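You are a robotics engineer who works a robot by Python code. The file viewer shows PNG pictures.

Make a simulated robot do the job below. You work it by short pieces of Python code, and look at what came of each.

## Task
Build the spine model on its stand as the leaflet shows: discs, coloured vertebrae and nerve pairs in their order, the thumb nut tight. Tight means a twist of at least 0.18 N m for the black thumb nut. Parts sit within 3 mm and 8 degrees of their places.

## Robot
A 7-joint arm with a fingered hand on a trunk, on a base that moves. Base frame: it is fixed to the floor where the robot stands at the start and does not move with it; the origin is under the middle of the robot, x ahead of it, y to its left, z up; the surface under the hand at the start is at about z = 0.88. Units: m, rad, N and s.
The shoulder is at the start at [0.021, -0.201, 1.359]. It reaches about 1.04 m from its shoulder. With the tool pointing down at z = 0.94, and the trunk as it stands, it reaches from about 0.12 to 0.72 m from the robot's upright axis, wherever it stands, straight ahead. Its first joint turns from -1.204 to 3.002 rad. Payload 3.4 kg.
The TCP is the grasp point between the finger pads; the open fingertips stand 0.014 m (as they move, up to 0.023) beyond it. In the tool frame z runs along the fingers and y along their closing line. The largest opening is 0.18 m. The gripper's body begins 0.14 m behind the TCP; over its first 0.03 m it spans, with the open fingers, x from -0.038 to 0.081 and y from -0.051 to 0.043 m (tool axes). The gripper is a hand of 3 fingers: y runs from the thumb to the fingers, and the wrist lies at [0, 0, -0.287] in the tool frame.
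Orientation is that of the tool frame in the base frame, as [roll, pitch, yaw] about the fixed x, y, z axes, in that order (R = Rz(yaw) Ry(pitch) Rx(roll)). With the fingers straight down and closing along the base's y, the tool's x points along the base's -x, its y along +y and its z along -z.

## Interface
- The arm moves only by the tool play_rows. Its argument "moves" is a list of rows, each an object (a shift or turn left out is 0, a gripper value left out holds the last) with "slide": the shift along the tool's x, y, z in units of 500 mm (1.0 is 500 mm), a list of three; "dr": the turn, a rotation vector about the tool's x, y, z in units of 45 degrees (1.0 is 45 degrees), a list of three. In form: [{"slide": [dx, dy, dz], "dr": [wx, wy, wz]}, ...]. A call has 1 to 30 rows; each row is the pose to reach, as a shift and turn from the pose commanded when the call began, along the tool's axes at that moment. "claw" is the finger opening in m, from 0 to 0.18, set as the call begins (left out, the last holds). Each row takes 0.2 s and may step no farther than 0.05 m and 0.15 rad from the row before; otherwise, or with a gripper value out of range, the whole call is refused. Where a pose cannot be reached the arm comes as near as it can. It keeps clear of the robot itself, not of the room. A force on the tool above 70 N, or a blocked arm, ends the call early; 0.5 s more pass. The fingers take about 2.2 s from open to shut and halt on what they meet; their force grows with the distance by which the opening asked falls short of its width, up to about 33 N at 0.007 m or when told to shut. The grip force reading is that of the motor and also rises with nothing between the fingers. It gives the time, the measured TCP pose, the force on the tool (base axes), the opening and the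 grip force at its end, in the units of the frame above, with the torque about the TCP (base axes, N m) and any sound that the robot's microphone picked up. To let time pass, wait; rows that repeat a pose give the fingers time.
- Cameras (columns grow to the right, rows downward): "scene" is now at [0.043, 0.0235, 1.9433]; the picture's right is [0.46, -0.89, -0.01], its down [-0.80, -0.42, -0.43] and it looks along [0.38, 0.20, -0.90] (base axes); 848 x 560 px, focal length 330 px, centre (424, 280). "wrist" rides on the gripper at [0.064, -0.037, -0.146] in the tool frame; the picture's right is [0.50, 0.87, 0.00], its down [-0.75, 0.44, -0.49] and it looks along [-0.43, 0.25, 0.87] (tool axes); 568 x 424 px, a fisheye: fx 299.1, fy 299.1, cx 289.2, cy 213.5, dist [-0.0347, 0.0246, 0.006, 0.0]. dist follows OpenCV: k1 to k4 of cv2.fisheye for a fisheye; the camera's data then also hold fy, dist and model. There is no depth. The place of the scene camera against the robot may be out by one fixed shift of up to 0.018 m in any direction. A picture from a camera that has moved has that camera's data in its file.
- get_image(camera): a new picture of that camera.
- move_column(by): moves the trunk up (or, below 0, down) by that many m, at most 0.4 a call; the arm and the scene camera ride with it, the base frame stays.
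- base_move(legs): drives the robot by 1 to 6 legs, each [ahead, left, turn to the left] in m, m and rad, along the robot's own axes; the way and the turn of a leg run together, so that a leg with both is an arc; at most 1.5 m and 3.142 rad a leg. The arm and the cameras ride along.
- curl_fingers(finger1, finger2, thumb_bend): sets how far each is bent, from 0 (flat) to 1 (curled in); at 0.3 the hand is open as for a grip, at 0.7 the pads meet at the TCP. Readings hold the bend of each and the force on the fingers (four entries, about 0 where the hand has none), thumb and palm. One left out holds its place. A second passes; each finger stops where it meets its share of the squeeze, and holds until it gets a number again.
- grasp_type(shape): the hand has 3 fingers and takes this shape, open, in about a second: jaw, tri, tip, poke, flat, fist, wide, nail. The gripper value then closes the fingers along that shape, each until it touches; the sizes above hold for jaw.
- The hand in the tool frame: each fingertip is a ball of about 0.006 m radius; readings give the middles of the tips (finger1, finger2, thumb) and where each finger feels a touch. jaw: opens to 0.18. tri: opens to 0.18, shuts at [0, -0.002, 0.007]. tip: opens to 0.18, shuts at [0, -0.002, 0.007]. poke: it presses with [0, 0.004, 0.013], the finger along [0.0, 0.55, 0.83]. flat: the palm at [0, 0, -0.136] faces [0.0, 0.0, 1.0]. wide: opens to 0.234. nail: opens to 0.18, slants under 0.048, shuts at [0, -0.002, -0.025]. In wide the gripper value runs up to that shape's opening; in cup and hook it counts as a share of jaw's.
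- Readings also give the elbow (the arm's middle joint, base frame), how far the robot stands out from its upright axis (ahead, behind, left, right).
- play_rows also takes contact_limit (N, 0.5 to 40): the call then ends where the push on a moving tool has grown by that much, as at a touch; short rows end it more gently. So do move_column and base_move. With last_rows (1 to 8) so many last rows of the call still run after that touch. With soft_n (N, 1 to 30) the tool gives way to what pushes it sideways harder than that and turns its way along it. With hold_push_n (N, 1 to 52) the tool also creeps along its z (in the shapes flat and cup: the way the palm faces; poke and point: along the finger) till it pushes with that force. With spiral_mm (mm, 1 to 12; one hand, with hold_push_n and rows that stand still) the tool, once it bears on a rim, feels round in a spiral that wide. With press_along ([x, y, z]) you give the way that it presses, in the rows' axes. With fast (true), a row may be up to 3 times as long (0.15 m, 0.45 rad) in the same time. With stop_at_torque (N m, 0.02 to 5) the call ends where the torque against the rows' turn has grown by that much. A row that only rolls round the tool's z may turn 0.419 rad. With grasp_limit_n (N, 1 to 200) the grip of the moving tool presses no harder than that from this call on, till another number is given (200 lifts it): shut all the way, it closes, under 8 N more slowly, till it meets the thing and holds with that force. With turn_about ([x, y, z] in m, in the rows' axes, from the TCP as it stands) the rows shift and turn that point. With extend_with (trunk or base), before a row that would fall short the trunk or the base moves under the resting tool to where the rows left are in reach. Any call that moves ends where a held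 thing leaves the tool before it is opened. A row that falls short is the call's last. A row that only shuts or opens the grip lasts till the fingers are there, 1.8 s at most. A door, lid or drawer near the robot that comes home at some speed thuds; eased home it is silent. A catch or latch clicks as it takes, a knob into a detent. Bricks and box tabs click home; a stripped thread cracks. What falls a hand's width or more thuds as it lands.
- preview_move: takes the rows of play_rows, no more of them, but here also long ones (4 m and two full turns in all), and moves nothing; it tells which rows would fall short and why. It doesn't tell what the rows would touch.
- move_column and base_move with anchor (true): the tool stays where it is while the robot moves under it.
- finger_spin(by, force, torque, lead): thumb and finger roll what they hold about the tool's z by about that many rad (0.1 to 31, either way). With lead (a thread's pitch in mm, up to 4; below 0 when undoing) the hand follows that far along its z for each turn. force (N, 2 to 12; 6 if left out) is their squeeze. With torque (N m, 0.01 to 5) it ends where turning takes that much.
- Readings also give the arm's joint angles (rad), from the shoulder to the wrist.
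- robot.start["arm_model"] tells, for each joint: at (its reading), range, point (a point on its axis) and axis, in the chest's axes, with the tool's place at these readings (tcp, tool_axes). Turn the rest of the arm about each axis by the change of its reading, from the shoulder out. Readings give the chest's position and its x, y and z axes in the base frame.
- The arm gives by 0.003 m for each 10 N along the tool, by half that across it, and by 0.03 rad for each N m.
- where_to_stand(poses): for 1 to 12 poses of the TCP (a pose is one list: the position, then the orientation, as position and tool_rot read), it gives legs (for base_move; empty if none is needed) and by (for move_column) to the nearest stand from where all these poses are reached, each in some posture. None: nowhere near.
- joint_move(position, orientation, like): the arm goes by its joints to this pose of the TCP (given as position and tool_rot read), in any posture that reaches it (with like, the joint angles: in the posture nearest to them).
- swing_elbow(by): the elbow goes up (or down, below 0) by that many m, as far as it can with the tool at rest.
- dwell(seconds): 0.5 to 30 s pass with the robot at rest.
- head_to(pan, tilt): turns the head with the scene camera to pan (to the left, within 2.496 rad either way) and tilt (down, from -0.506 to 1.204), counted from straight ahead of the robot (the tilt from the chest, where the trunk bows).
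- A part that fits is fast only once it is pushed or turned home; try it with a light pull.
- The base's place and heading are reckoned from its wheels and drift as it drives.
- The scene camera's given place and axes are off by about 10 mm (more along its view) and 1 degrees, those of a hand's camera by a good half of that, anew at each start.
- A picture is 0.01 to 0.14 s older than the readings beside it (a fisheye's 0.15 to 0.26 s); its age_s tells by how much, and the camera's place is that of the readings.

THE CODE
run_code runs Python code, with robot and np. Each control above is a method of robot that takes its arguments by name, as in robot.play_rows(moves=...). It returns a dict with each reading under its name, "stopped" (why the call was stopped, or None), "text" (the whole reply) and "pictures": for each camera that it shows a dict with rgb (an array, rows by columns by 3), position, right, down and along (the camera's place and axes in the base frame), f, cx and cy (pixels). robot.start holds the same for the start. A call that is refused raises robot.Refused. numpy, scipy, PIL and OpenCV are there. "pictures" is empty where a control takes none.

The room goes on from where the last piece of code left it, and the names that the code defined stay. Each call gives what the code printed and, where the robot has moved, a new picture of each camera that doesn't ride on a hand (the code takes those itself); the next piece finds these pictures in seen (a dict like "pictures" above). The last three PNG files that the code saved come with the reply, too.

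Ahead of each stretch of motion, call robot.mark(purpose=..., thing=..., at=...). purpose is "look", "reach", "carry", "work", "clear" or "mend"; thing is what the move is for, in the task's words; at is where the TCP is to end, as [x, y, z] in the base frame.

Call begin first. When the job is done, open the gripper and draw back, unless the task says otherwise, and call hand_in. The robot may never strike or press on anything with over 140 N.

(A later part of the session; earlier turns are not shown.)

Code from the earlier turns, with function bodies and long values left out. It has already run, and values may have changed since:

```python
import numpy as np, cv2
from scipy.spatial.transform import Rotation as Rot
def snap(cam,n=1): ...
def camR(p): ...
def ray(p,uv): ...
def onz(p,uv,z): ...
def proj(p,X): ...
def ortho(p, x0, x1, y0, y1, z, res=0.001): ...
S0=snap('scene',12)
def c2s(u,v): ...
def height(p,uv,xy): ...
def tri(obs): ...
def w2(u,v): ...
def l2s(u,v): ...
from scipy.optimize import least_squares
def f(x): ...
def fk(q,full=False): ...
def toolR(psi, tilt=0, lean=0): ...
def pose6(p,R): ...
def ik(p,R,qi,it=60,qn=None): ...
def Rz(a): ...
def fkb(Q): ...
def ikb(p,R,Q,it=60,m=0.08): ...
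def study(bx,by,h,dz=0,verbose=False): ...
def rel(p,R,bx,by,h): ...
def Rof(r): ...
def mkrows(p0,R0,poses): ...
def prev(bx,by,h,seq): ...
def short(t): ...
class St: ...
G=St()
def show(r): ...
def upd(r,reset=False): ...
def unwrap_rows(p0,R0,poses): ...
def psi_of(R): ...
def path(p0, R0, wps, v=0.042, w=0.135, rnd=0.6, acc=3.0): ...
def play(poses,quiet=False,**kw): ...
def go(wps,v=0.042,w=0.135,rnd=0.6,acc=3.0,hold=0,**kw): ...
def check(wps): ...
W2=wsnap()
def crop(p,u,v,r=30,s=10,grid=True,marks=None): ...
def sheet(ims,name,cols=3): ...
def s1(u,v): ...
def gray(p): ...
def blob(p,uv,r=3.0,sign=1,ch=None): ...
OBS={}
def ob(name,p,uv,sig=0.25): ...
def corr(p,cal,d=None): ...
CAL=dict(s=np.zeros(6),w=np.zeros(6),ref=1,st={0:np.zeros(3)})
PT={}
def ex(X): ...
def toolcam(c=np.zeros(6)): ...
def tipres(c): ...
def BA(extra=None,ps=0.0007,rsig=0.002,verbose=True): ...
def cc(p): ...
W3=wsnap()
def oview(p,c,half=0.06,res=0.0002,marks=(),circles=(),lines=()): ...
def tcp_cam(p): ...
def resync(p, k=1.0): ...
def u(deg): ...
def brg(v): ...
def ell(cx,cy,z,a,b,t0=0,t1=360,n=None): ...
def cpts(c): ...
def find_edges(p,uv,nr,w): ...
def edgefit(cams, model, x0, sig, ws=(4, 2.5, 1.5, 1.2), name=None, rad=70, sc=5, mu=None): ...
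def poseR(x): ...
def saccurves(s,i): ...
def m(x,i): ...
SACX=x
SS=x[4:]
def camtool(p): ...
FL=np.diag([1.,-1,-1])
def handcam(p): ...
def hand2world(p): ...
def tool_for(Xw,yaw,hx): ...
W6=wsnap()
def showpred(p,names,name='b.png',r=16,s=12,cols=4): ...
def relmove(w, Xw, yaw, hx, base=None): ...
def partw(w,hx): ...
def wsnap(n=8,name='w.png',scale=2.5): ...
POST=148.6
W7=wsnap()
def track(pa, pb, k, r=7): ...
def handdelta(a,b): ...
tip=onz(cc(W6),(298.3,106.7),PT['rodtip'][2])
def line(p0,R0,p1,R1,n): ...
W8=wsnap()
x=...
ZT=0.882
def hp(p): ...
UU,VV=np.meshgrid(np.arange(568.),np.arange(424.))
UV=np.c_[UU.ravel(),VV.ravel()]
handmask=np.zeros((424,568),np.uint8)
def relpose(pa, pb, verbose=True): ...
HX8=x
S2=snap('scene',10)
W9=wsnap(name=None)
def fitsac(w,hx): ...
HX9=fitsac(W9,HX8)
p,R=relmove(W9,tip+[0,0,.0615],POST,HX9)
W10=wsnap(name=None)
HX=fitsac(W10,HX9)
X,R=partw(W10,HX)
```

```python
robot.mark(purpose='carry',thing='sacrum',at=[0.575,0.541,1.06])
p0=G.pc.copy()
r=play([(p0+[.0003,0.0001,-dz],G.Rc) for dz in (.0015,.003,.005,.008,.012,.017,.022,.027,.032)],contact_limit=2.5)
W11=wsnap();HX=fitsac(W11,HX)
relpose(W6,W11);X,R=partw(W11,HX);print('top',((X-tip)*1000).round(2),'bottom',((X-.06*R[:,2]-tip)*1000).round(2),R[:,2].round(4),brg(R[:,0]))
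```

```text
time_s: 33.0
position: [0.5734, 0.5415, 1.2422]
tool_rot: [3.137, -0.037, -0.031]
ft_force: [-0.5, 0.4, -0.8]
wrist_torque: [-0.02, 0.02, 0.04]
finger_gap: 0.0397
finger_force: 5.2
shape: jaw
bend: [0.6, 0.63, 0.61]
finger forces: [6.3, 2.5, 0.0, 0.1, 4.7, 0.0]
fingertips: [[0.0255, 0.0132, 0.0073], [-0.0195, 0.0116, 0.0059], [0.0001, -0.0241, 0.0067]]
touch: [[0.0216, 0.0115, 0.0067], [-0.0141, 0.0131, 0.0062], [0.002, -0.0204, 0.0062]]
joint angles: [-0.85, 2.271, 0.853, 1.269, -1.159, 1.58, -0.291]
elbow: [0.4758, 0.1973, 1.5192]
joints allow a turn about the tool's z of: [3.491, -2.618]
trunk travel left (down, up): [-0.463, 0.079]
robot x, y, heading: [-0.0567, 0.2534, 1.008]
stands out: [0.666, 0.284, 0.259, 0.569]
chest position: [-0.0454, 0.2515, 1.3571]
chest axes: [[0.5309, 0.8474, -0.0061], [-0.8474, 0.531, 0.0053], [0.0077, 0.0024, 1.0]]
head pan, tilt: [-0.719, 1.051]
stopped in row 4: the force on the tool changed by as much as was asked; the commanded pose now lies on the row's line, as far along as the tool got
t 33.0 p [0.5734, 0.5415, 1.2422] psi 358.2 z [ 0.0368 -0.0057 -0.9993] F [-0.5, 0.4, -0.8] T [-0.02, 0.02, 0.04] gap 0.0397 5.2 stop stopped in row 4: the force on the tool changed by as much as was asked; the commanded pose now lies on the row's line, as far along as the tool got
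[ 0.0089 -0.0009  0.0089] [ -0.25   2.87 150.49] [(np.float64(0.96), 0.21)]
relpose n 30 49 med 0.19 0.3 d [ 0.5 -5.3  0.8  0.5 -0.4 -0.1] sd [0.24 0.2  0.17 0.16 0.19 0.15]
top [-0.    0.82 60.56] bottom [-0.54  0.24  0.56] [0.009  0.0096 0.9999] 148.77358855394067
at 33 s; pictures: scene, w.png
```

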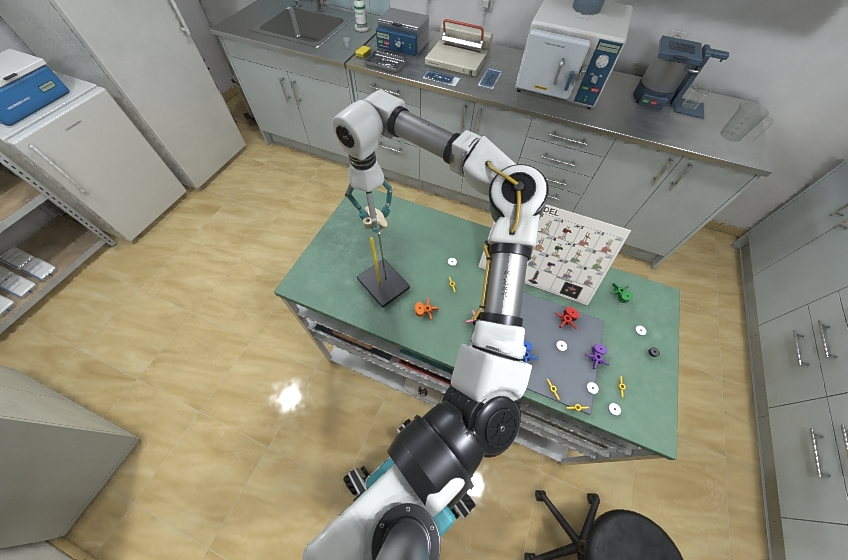

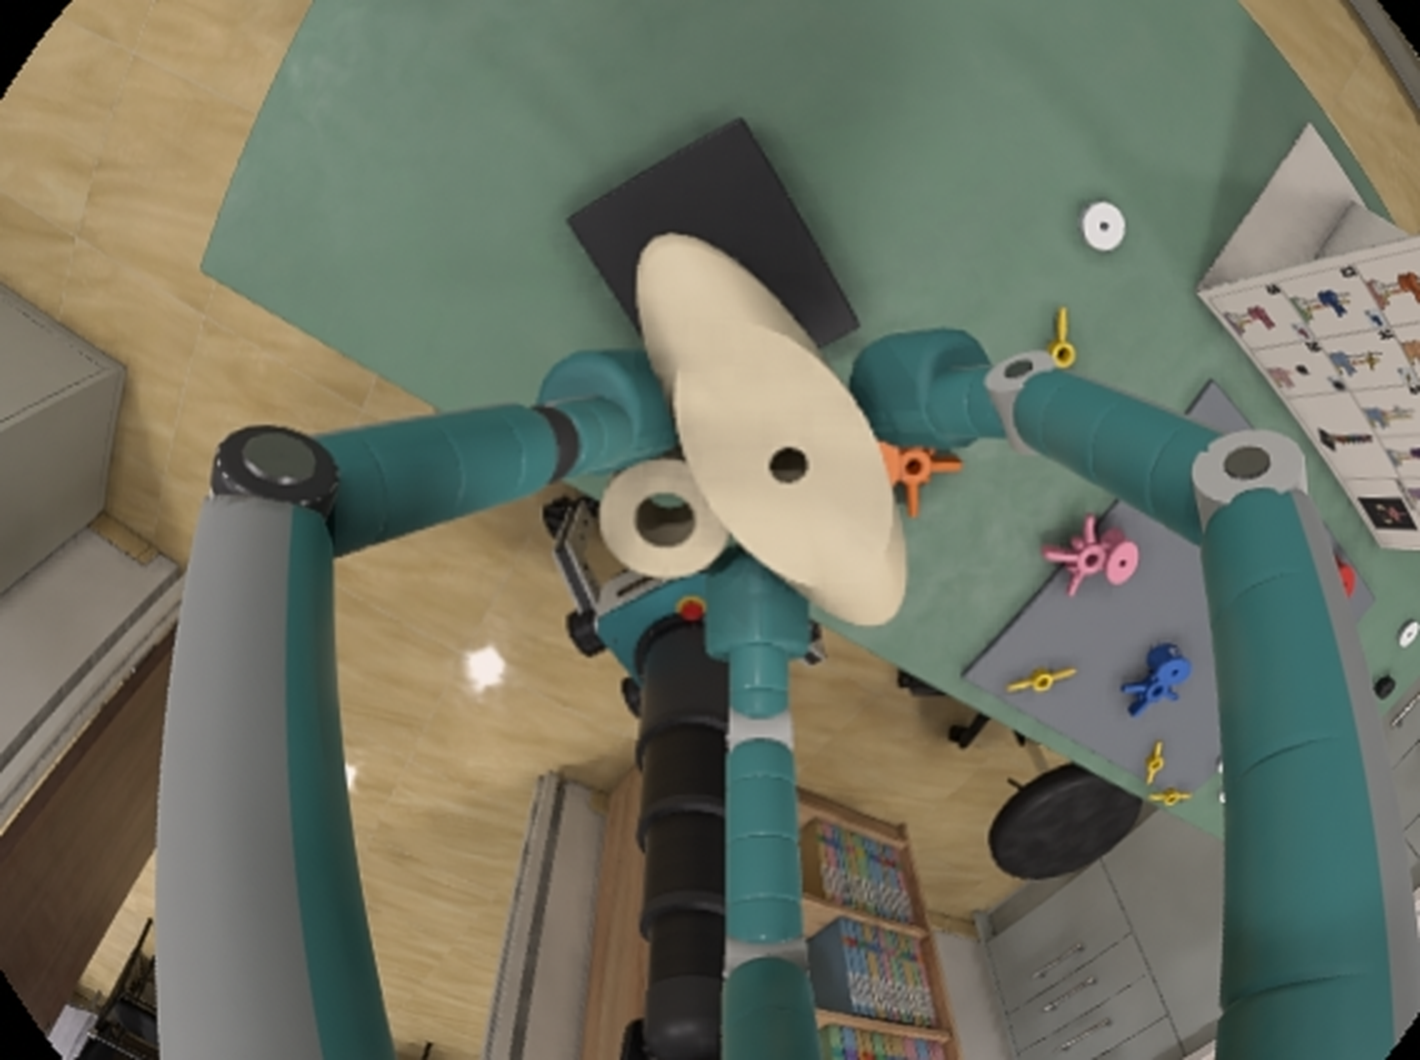

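```python
def down_in_tool(): return [float(v) for v in G.Rc.T@np.array([0,0,-1.])]
r=robot.play_rows(moves=[dict(slide=[0,0,0],dr=[0,0,0])]*2,hold_push_n=2.5,spiral_mm=3,press_along=down_in_tool());upd(r,True);print(r['text'])
W12=wsnap();HX=fitsac(W12,HX)
relpose(W6,W12);X,R=partw(W12,HX);print('top',((X-tip)*1000).round(2),'bottom',((X-.06*R[:,2]-tip)*1000).round(2),R[:,2].round(4),brg(R[:,0]))
```

```text
time_s: 44.9
position: [0.5713, 0.5393, 1.1939]
tool_rot: [3.137, -0.037, -0.031]
ft_force: [0.7, -0.4, -1.2]
mean force: [-0.03, 0.05, -0.75]
wrist_torque: [0.03, -0.02, 0.0]
finger_gap: 0.0397
finger_force: 5.1
shape: jaw
bend: [0.6, 0.63, 0.61]
finger forces: [6.2, 2.5, 0.0, 0.0, 4.4, 0.0]
fingertips: [[0.0236, 0.0133, 0.0073], [-0.0195, 0.0116, 0.0059], [0.0001, -0.0241, 0.0067]]
touch: [[0.0214, 0.0111, 0.0059], [-0.0141, 0.0128, 0.006], [0.0027, -0.0207, 0.0062]]
joint angles: [-0.887, 2.244, 0.812, 1.332, -1.175, 1.485, -0.265]
elbow: [0.4807, 0.1921, 1.5006]
joints allow a turn about the tool's z of: [3.491, -2.618]
the tool went since the first touch: [-0.0012, -0.0022, -0.0475]
trunk travel left (down, up): [-0.463, 0.079]
robot x, y, heading: [-0.0566, 0.2534, 1.008]
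stands out: [0.664, 0.284, 0.259, 0.577]
chest position: [-0.0451, 0.2515, 1.3571]
chest axes: [[0.5309, 0.8474, -0.0063], [-0.8474, 0.531, 0.0055], [0.008, 0.0024, 1.0]]
head pan, tilt: [-0.719, 1.051]
[ 0.0088 -0.0009  0.0087] [-7.0000e-02  2.9200e+00  1.5045e+02] [(np.float64(0.97), 0.21)]
relpose n 20 36 med 0.22 0.27 d [ 0.6 -2.8  2.3 -1.4  0.8 -0.7] sd [0.26 0.24 0.21 0.16 0.21 0.16]
top [-1.31 -1.31 13.65] bottom [ -1.95  -1.72 -46.34] [0.0107 0.0068 0.9999] 148.75139392586811
at 45 s; pictures: scene, w.png
```

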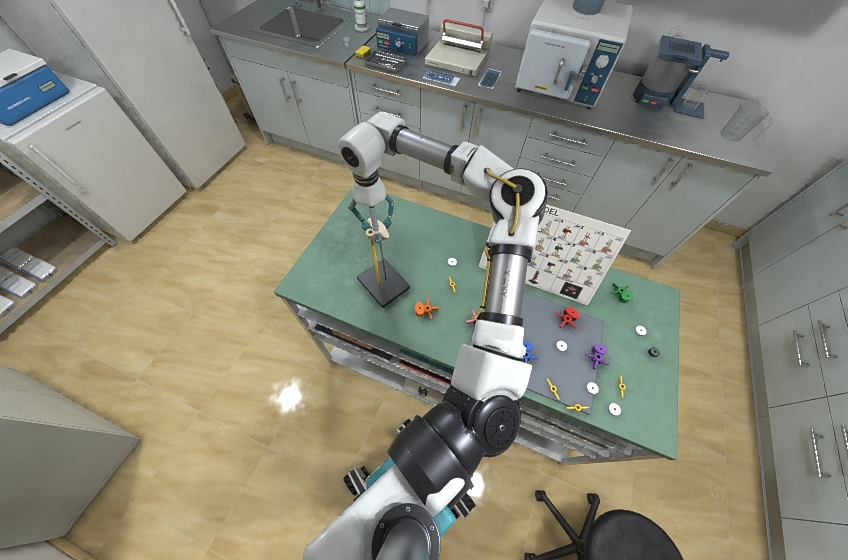

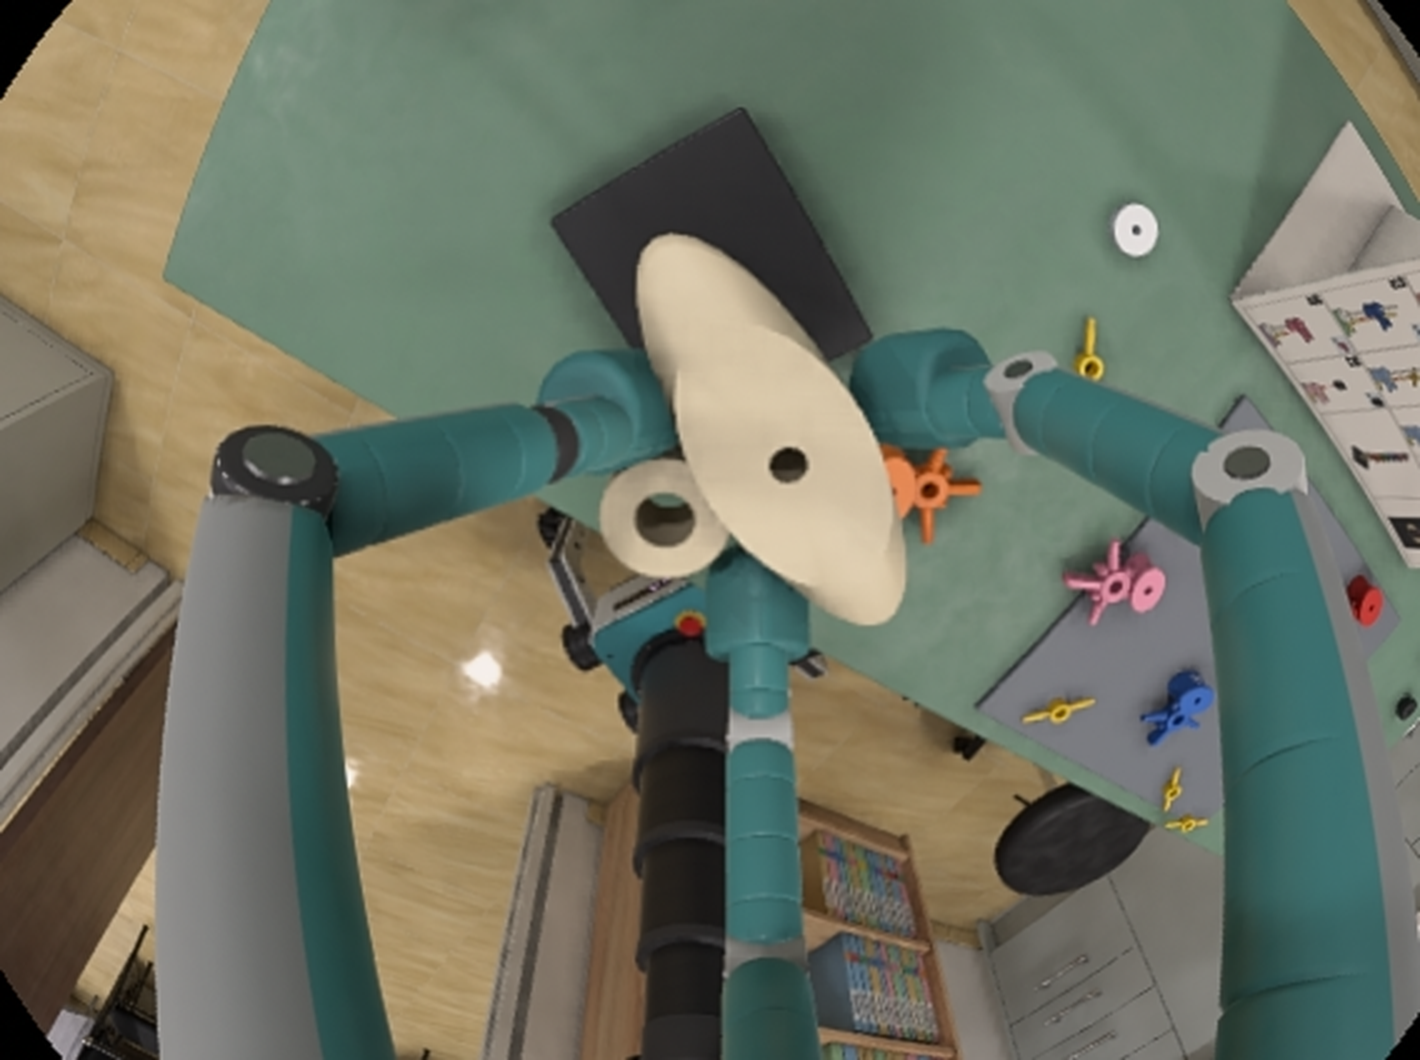

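```python
OBS['rodtip']=[o for o in OBS['rodtip'] if o[0] is not W6]
robot.mark(purpose='carry',thing='sacrum',at=[0.572,0.54,1.06])
p0=G.pc.copy()
r=play([(p0+[0,0,-dz],G.Rc) for dz in (.003,.006,.010,.015,.02,.025,.03,.035,.04,.045)],contact_limit=3)
W13=wsnap();HX=fitsac(W13,HX)
relpose(W12,W13);X,R=partw(W13,HX);print('top',((X-tip)*1000).round(2),'bottom',((X-.06*R[:,2]-tip)*1000).round(2),R[:,2].round(4),brg(R[:,0]))
sheet([crop(W13,300,215,45,14)],'a.png')
```

```text
t 47.5 p [0.5715, 0.5407, 1.1487] psi 358.2 z [ 0.0368 -0.0057 -0.9993] F [0.3, -0.1, -1.5] T [0.01, 0.01, 0.01] gap 0.0397 5.2 stop None
[ 0.0088 -0.0009  0.0086] [ -0.36   2.91 150.48] [(np.float64(0.8), 0.27)]
relpose n 23 36 med 0.14 0.16 d [ 1.2 -5.8  2.8 -0.8  1.  -1.1] sd [0.27 0.2  0.18 0.13 0.21 0.17]
top [ -1.73  -1.08 -32.81] bottom [ -2.34  -1.8  -92.81] [0.0102 0.0119 0.9999] 148.7767734745372
at 48 s; pictures: scene, w.png, a.png
```

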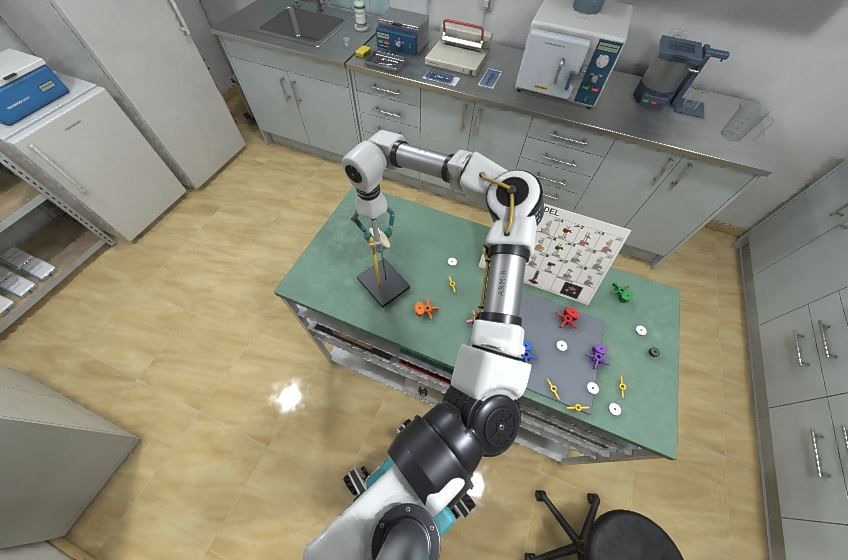

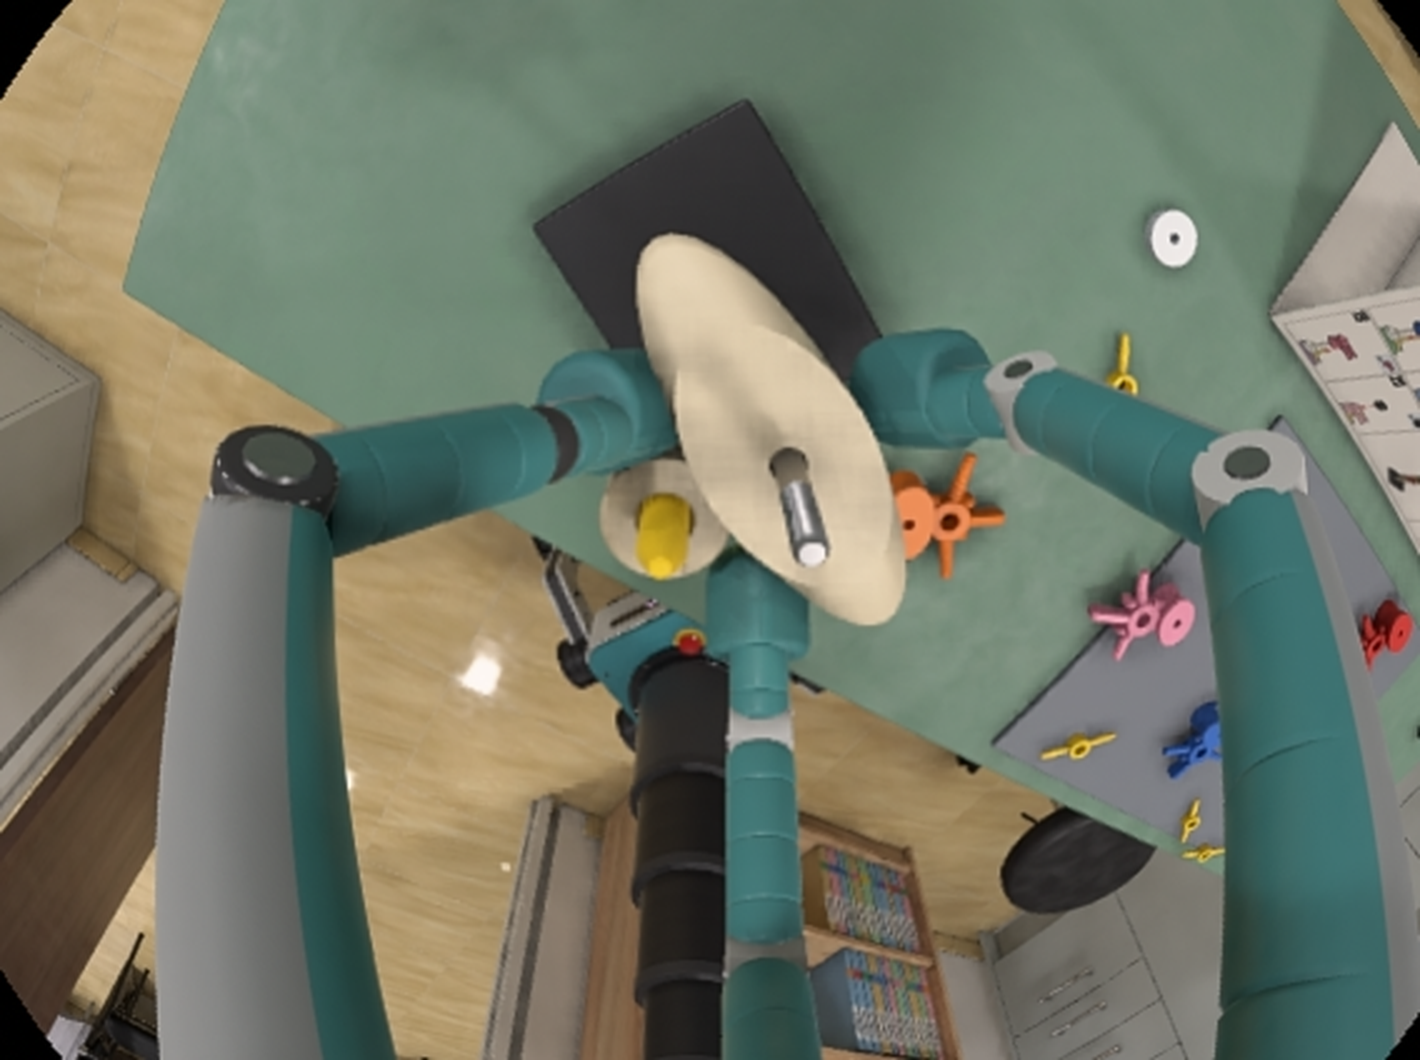

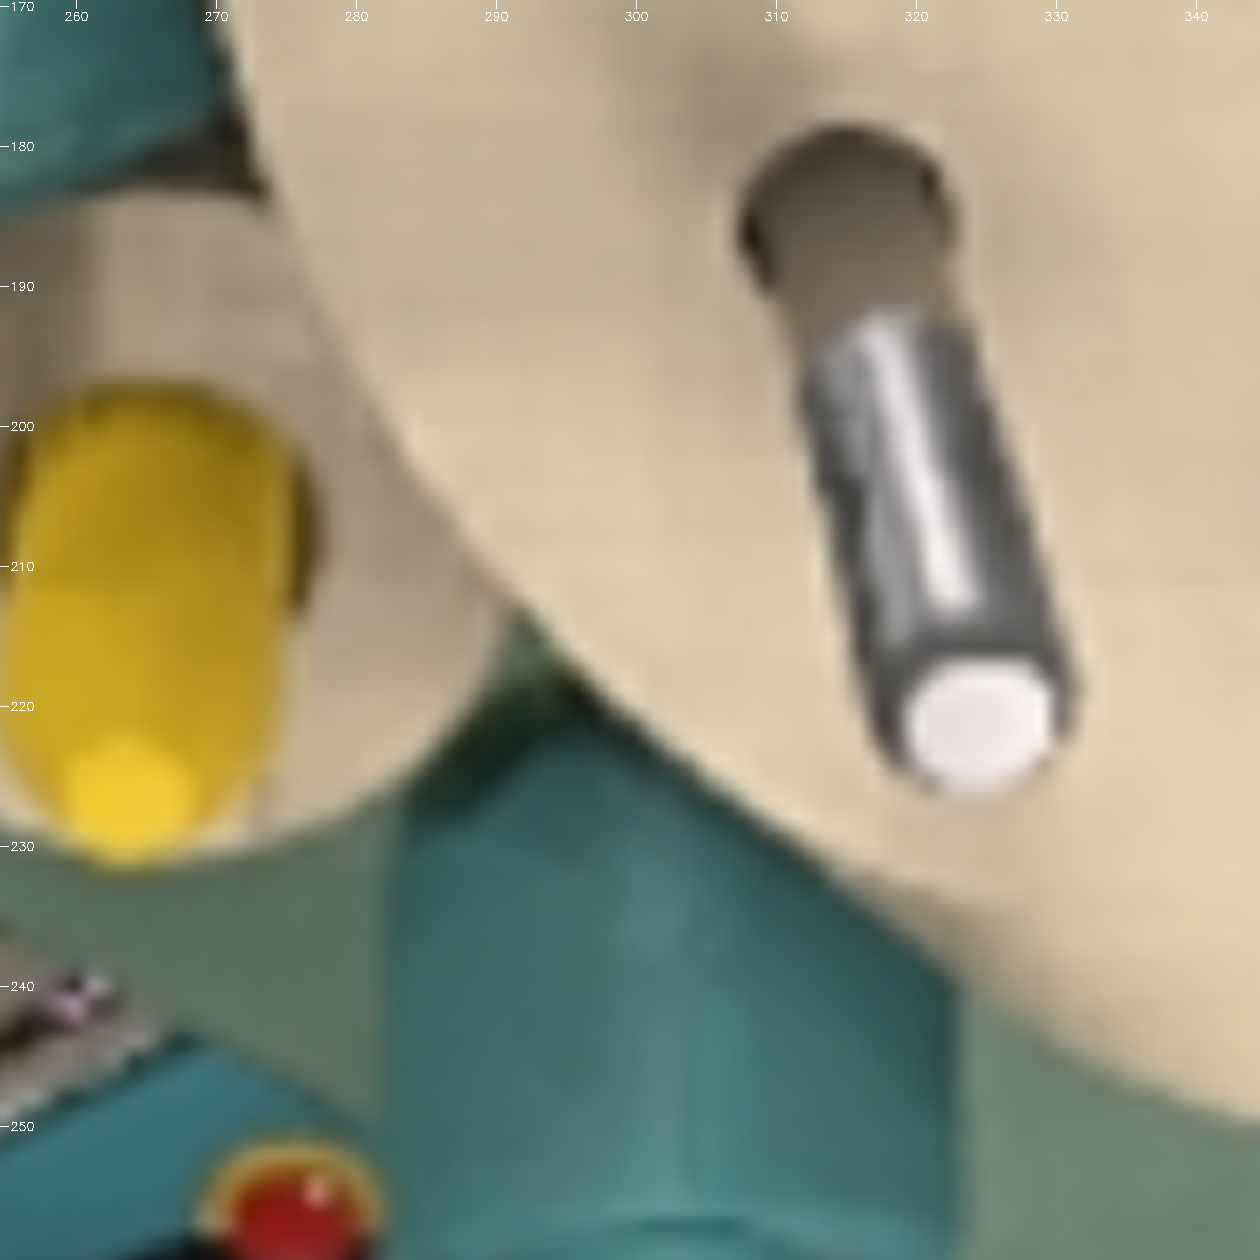

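```python
ob('rodtip',W13,(324.4,221.2),.15);ob('cordtip',W13,(263.7,226.8),.2)
for k in ['pC','pD','d1','n2','pink','mA','mB','tA','n3','n4']:
    uv,e=track(W6,W13,k);print(k,uv.round(1),round(e,2),end='; ')
    if e<.35: ob(k,W13,uv,[o[2] for o in OBS[k] if o[0] is W6][0])
print(onz(cc(W13),(324.4,221.2),1.1903),onz(cc(W13),(263.7,226.8),1.172))
def leanposes(p0,R0,piv,lean,ang,dz,n):
    c=p0+R0@np.array(piv);l=np.radians(lean);k=np.array([-np.sin(l),np.cos(l),0]);out=[]
    for i in range(1,n+1):
        s=i/n;s=s*s*(3-2*s)*.5+.5*s;Q=Rot.from_rotvec(k*np.radians(ang)*s).as_matrix()
        out.append((c+[0,0,dz*s]+Q@(p0-c),Q@R0))
    return out
ps=leanposes(G.pc,G.Rc,[-.0097,-.0062,.0063],POST-180,26,-.07,12)
print(check([ps[5],ps[-1],(ps[-1][0]-[0,0,.13],ps[-1][1])]))
r=play(ps,contact_limit=4,grasp_limit_n=2)
print(r['finger forces'],r['fingertips'])
W14=wsnap()
S2=snap('scene',6);sheet([crop(S2,385,240,60,8)],'a.png')
```

```text
pC [298.2  38.3] 0.09; pD [211.8  90.1] 0.1; d1 [469.3  94.9] 0.12; n2 [431.7 299.5] 0.23; pink [470.9 248.6] 0.88; mA [396.4 297.6] 0.18; mB [512.9 163.7] 0.41; tA [ 48.7 116. ] 0.27; n3 [476.  327.9] 0.3; n4 [481.3 341.1] 0.61; [0.5800657  0.53820631 1.1903    ] [0.55767012 0.55336477 1.172     ]
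every row is in reach
t 51.3 p [0.5756, 0.5376, 1.0733] psi 0.5 z [-0.3451  0.2219 -0.912 ] F [2.6, -2.7, -0.3] T [-0.03, -0.07, -0.01] gap 0.0412 1.8 stop None
[4.3, 0.3, 0.0, 0.1, 0.7, 0.1] [[0.0248, 0.0149, 0.0084], [-0.022, 0.0135, 0.0066], [-0.0007, -0.0266, 0.007]]
at 51 s; pictures: scene, w.png, a.png
```

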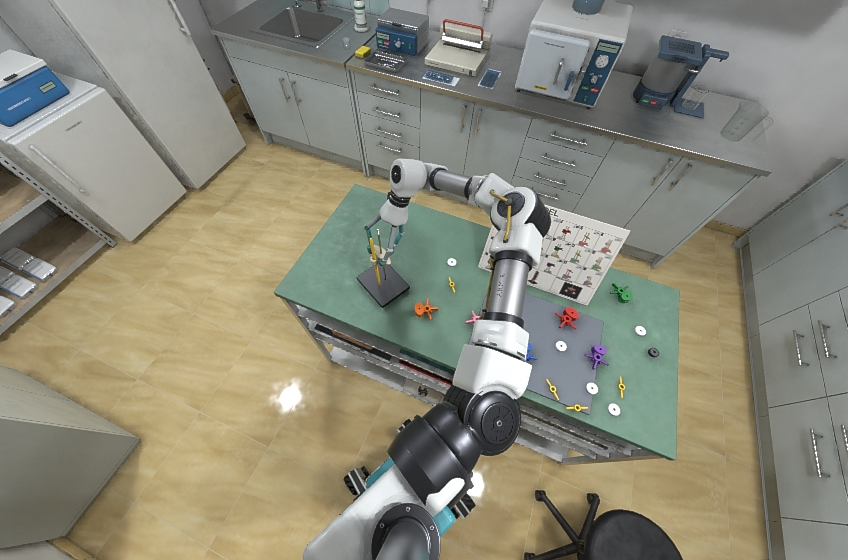

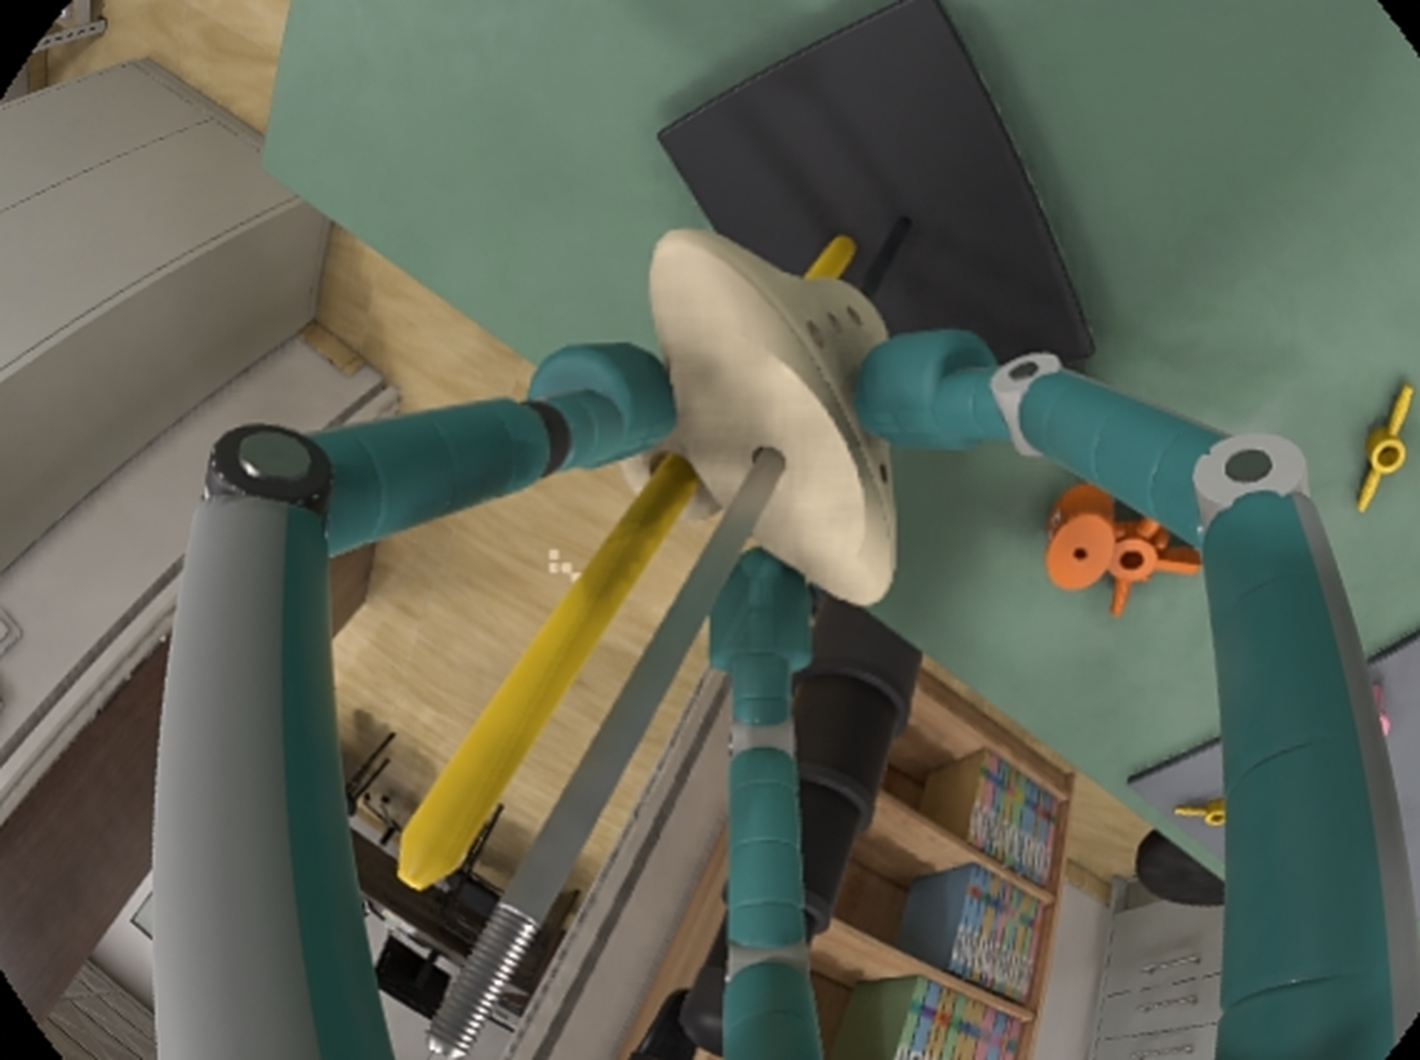

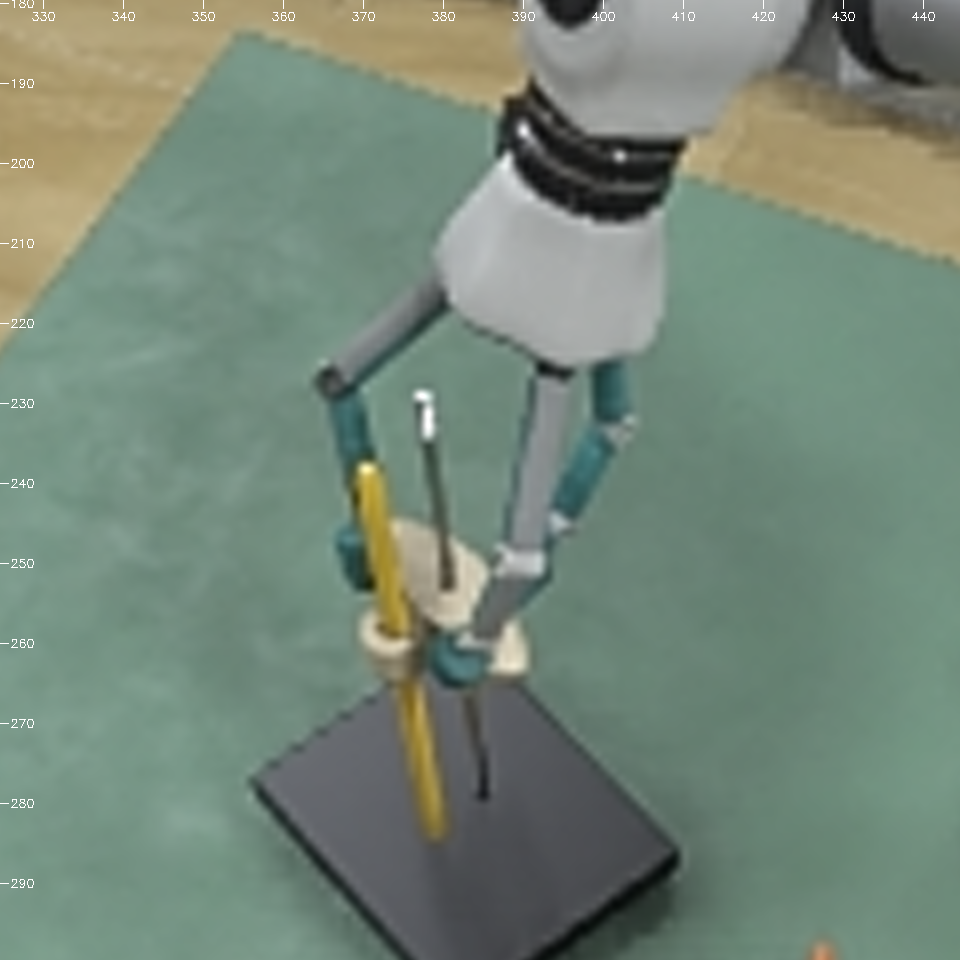

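```python
showpred(W14,['rodtip','cordtip','rodbase','cordbase','pB','pD','org','n1','mA','tA'],r=20,s=9)
print(onz(cc(W14),w2(768,457),1.087), height(cc(W14),w2(768,457),[.5801,.5382]))
p0=G.pc.copy();a=u(POST-180)
r=play([(p0+a*min(.002,dz*.2)+[0,0,-dz],G.Rc) for dz in (.004,.01,.017,.025,.035)],contact_limit=5)
print(r['finger forces'])
```

```text
rodtip [167.4 413.4]; cordtip [157.5 350.8]; rodbase [361.5  85.7]; cordbase [337.3  95.5]; pB [438.2 140.7]; pD [262.4  52.2]; org [432.5 219.8]; n1 [555.9 181.5]; mA [451.4 312.2]; tA [105.2  67.2]; [0.59145146 0.53864057 1.087     ] [0.58011706 0.53792848 1.073031  ]
t 53.4 p [0.5752, 0.5385, 1.0385] psi 0.5 z [-0.3447  0.2268 -0.9109] F [1.1, -1.0, -1.7] T [0.03, -0.01, 0.03] gap 0.0415 1.9 stop None
[3.4, 1.1, 0.0, 0.0, 1.0, 0.0]
at 53 s; pictures: scene, b.png
```

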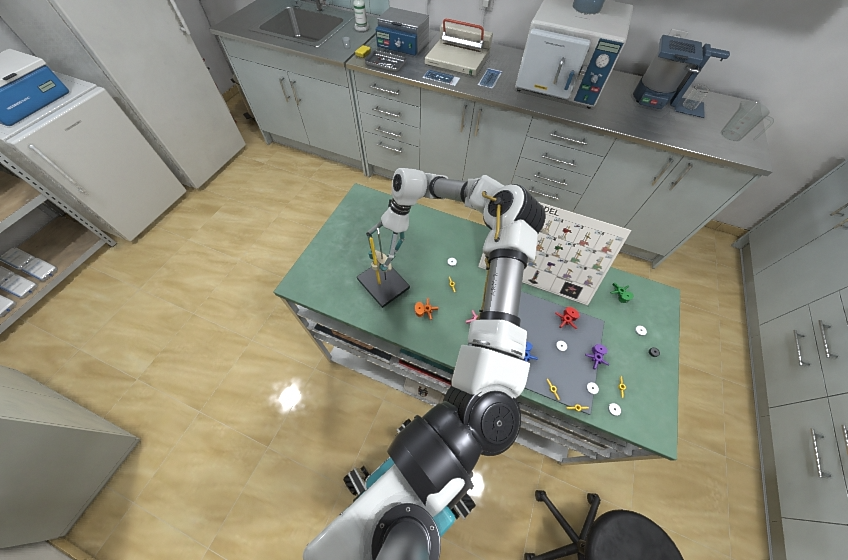

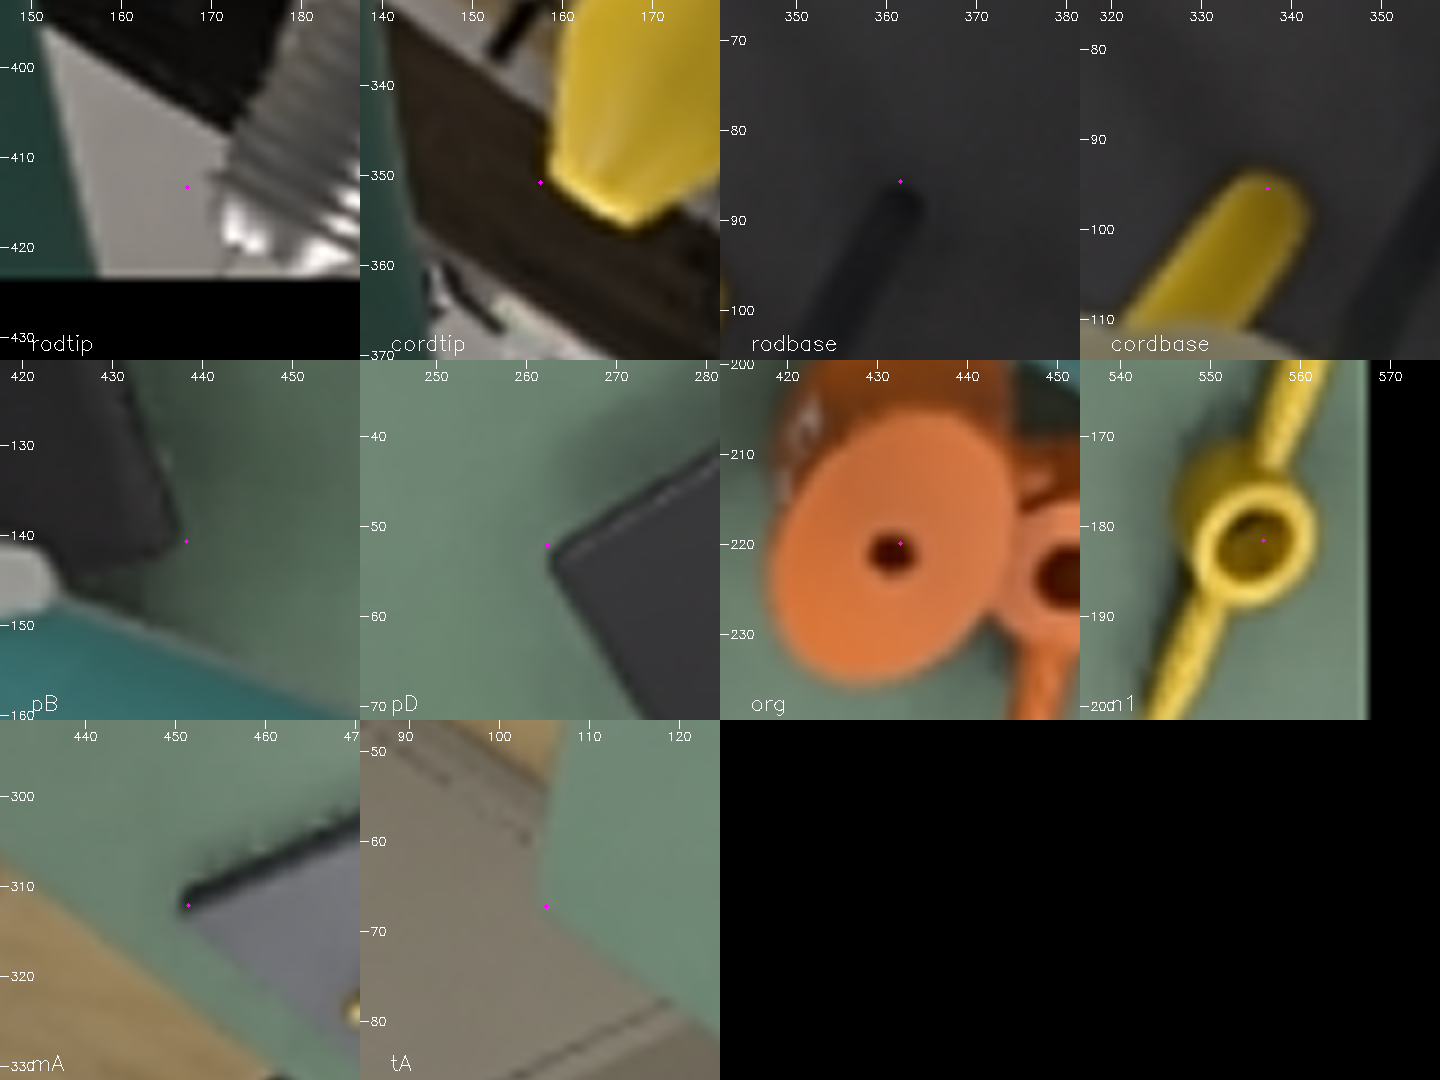

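```python
p0=G.pc.copy();robot.mark(purpose='carry',thing='sacrum',at=[0.576,0.538,0.959])
dzs=[.008,.018,.03,.042,.054,.064,.071,.076,.0795]
r=play([(p0+a*min(.0008,dz*.1)+[0,0,-dz],G.Rc) for dz in dzs],contact_limit=4)
print(r['finger forces'])
W15=wsnap()
print(height(cc(W15),blob(W15,w2(768,457),1)*0+w2(768,457),[.5801,.5382]))
sheet([crop(W15,320,170,90,6)],'a.png')
# leaflet corners in the present frame
def fromS0(uv,z): return onz(cc(S0),uv,z)
LA=fromS0(l2s(105,622),ZT);LB=fromS0(l2s(810,997),ZT);e=(LA-LB)/np.linalg.norm(LA-LB);n=np.array([e[1],-e[0],0])
rr=least_squares(lambda x:np.r_[proj(cc(S0),LA+n*x[0]+[0,0,x[1]])-l2s(318,92),proj(cc(S0),LB+n*x[0]+[0,0,x[1]])-l2s(1168,485)],[.15,.25]);LV=n*rr.x[0]+[0,0,rr.x[1]]
print(LA,LB,LV,onz(cc(W13),w2(1393,124),ZT),onz(cc(W13),w2(1271,313),ZT))
```

```text
time_s: 57.4
position: [0.5764, 0.5365, 0.964]
tool_rot: [-2.91, 0.359, 0.008]
ft_force: [0.9, -0.8, 0.9]
wrist_torque: [0.0, -0.02, 0.03]
finger_gap: 0.0414
finger_force: 2.2
shape: jaw
bend: [0.6, 0.62, 0.61]
finger forces: [3.3, 1.1, 0.1, 0.1, 1.5, 0.0]
fingertips: [[0.024, 0.0155, 0.0063], [-0.0213, 0.013, 0.0076], [-0.0007, -0.0266, 0.007]]
touch: [[0.0207, 0.0121, 0.0093], [-0.0172, 0.0141, 0.0079], [0.0027, -0.0221, 0.0066]]
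joint angles: [-1.133, 2.334, 0.154, 1.246, -0.148, 0.922, -1.072]
elbow: [0.4968, 0.2352, 1.4412]
joints allow a turn about the tool's z of: [4.363, -1.92]
trunk travel left (down, up): [-0.463, 0.08]
robot x, y, heading: [-0.0567, 0.2534, 1.008]
stands out: [0.664, 0.284, 0.259, 0.61]
chest position: [-0.0452, 0.2512, 1.3562]
chest axes: [[0.5309, 0.8474, -0.0061], [-0.8474, 0.5309, 0.0059], [0.0083, 0.002, 1.0]]
head pan, tilt: [-0.719, 1.051]
stopped in row 9: the force on the tool changed by as much as was asked; the commanded pose now lies on the row's line, as far along as the tool got
t 57.4 p [0.5764, 0.5365, 0.964] psi 0.5 z [-0.3438  0.2268 -0.9113] F [0.9, -0.8, 0.9] T [0.0, -0.02, 0.03] gap 0.0414 2.2 stop stopped in row 9: the force on the tool changed by as much as was asked; the commanded pose now lies on the row's line, as far along as the tool got
[3.3, 1.1, 0.1, 0.1, 1.5, 0.0]
[0.58013997 0.53751368 0.96050158]
[0.7542302  0.22348356 0.882     ] [ 0.71577764 -0.19778487  0.882     ] [ 0.14802217 -0.01351117  0.26491932] [0.94403137 0.20200227 0.882     ] [0.75646998 0.21970583 0.882     ]
at 57 s; pictures: scene, w.png, a.png
```

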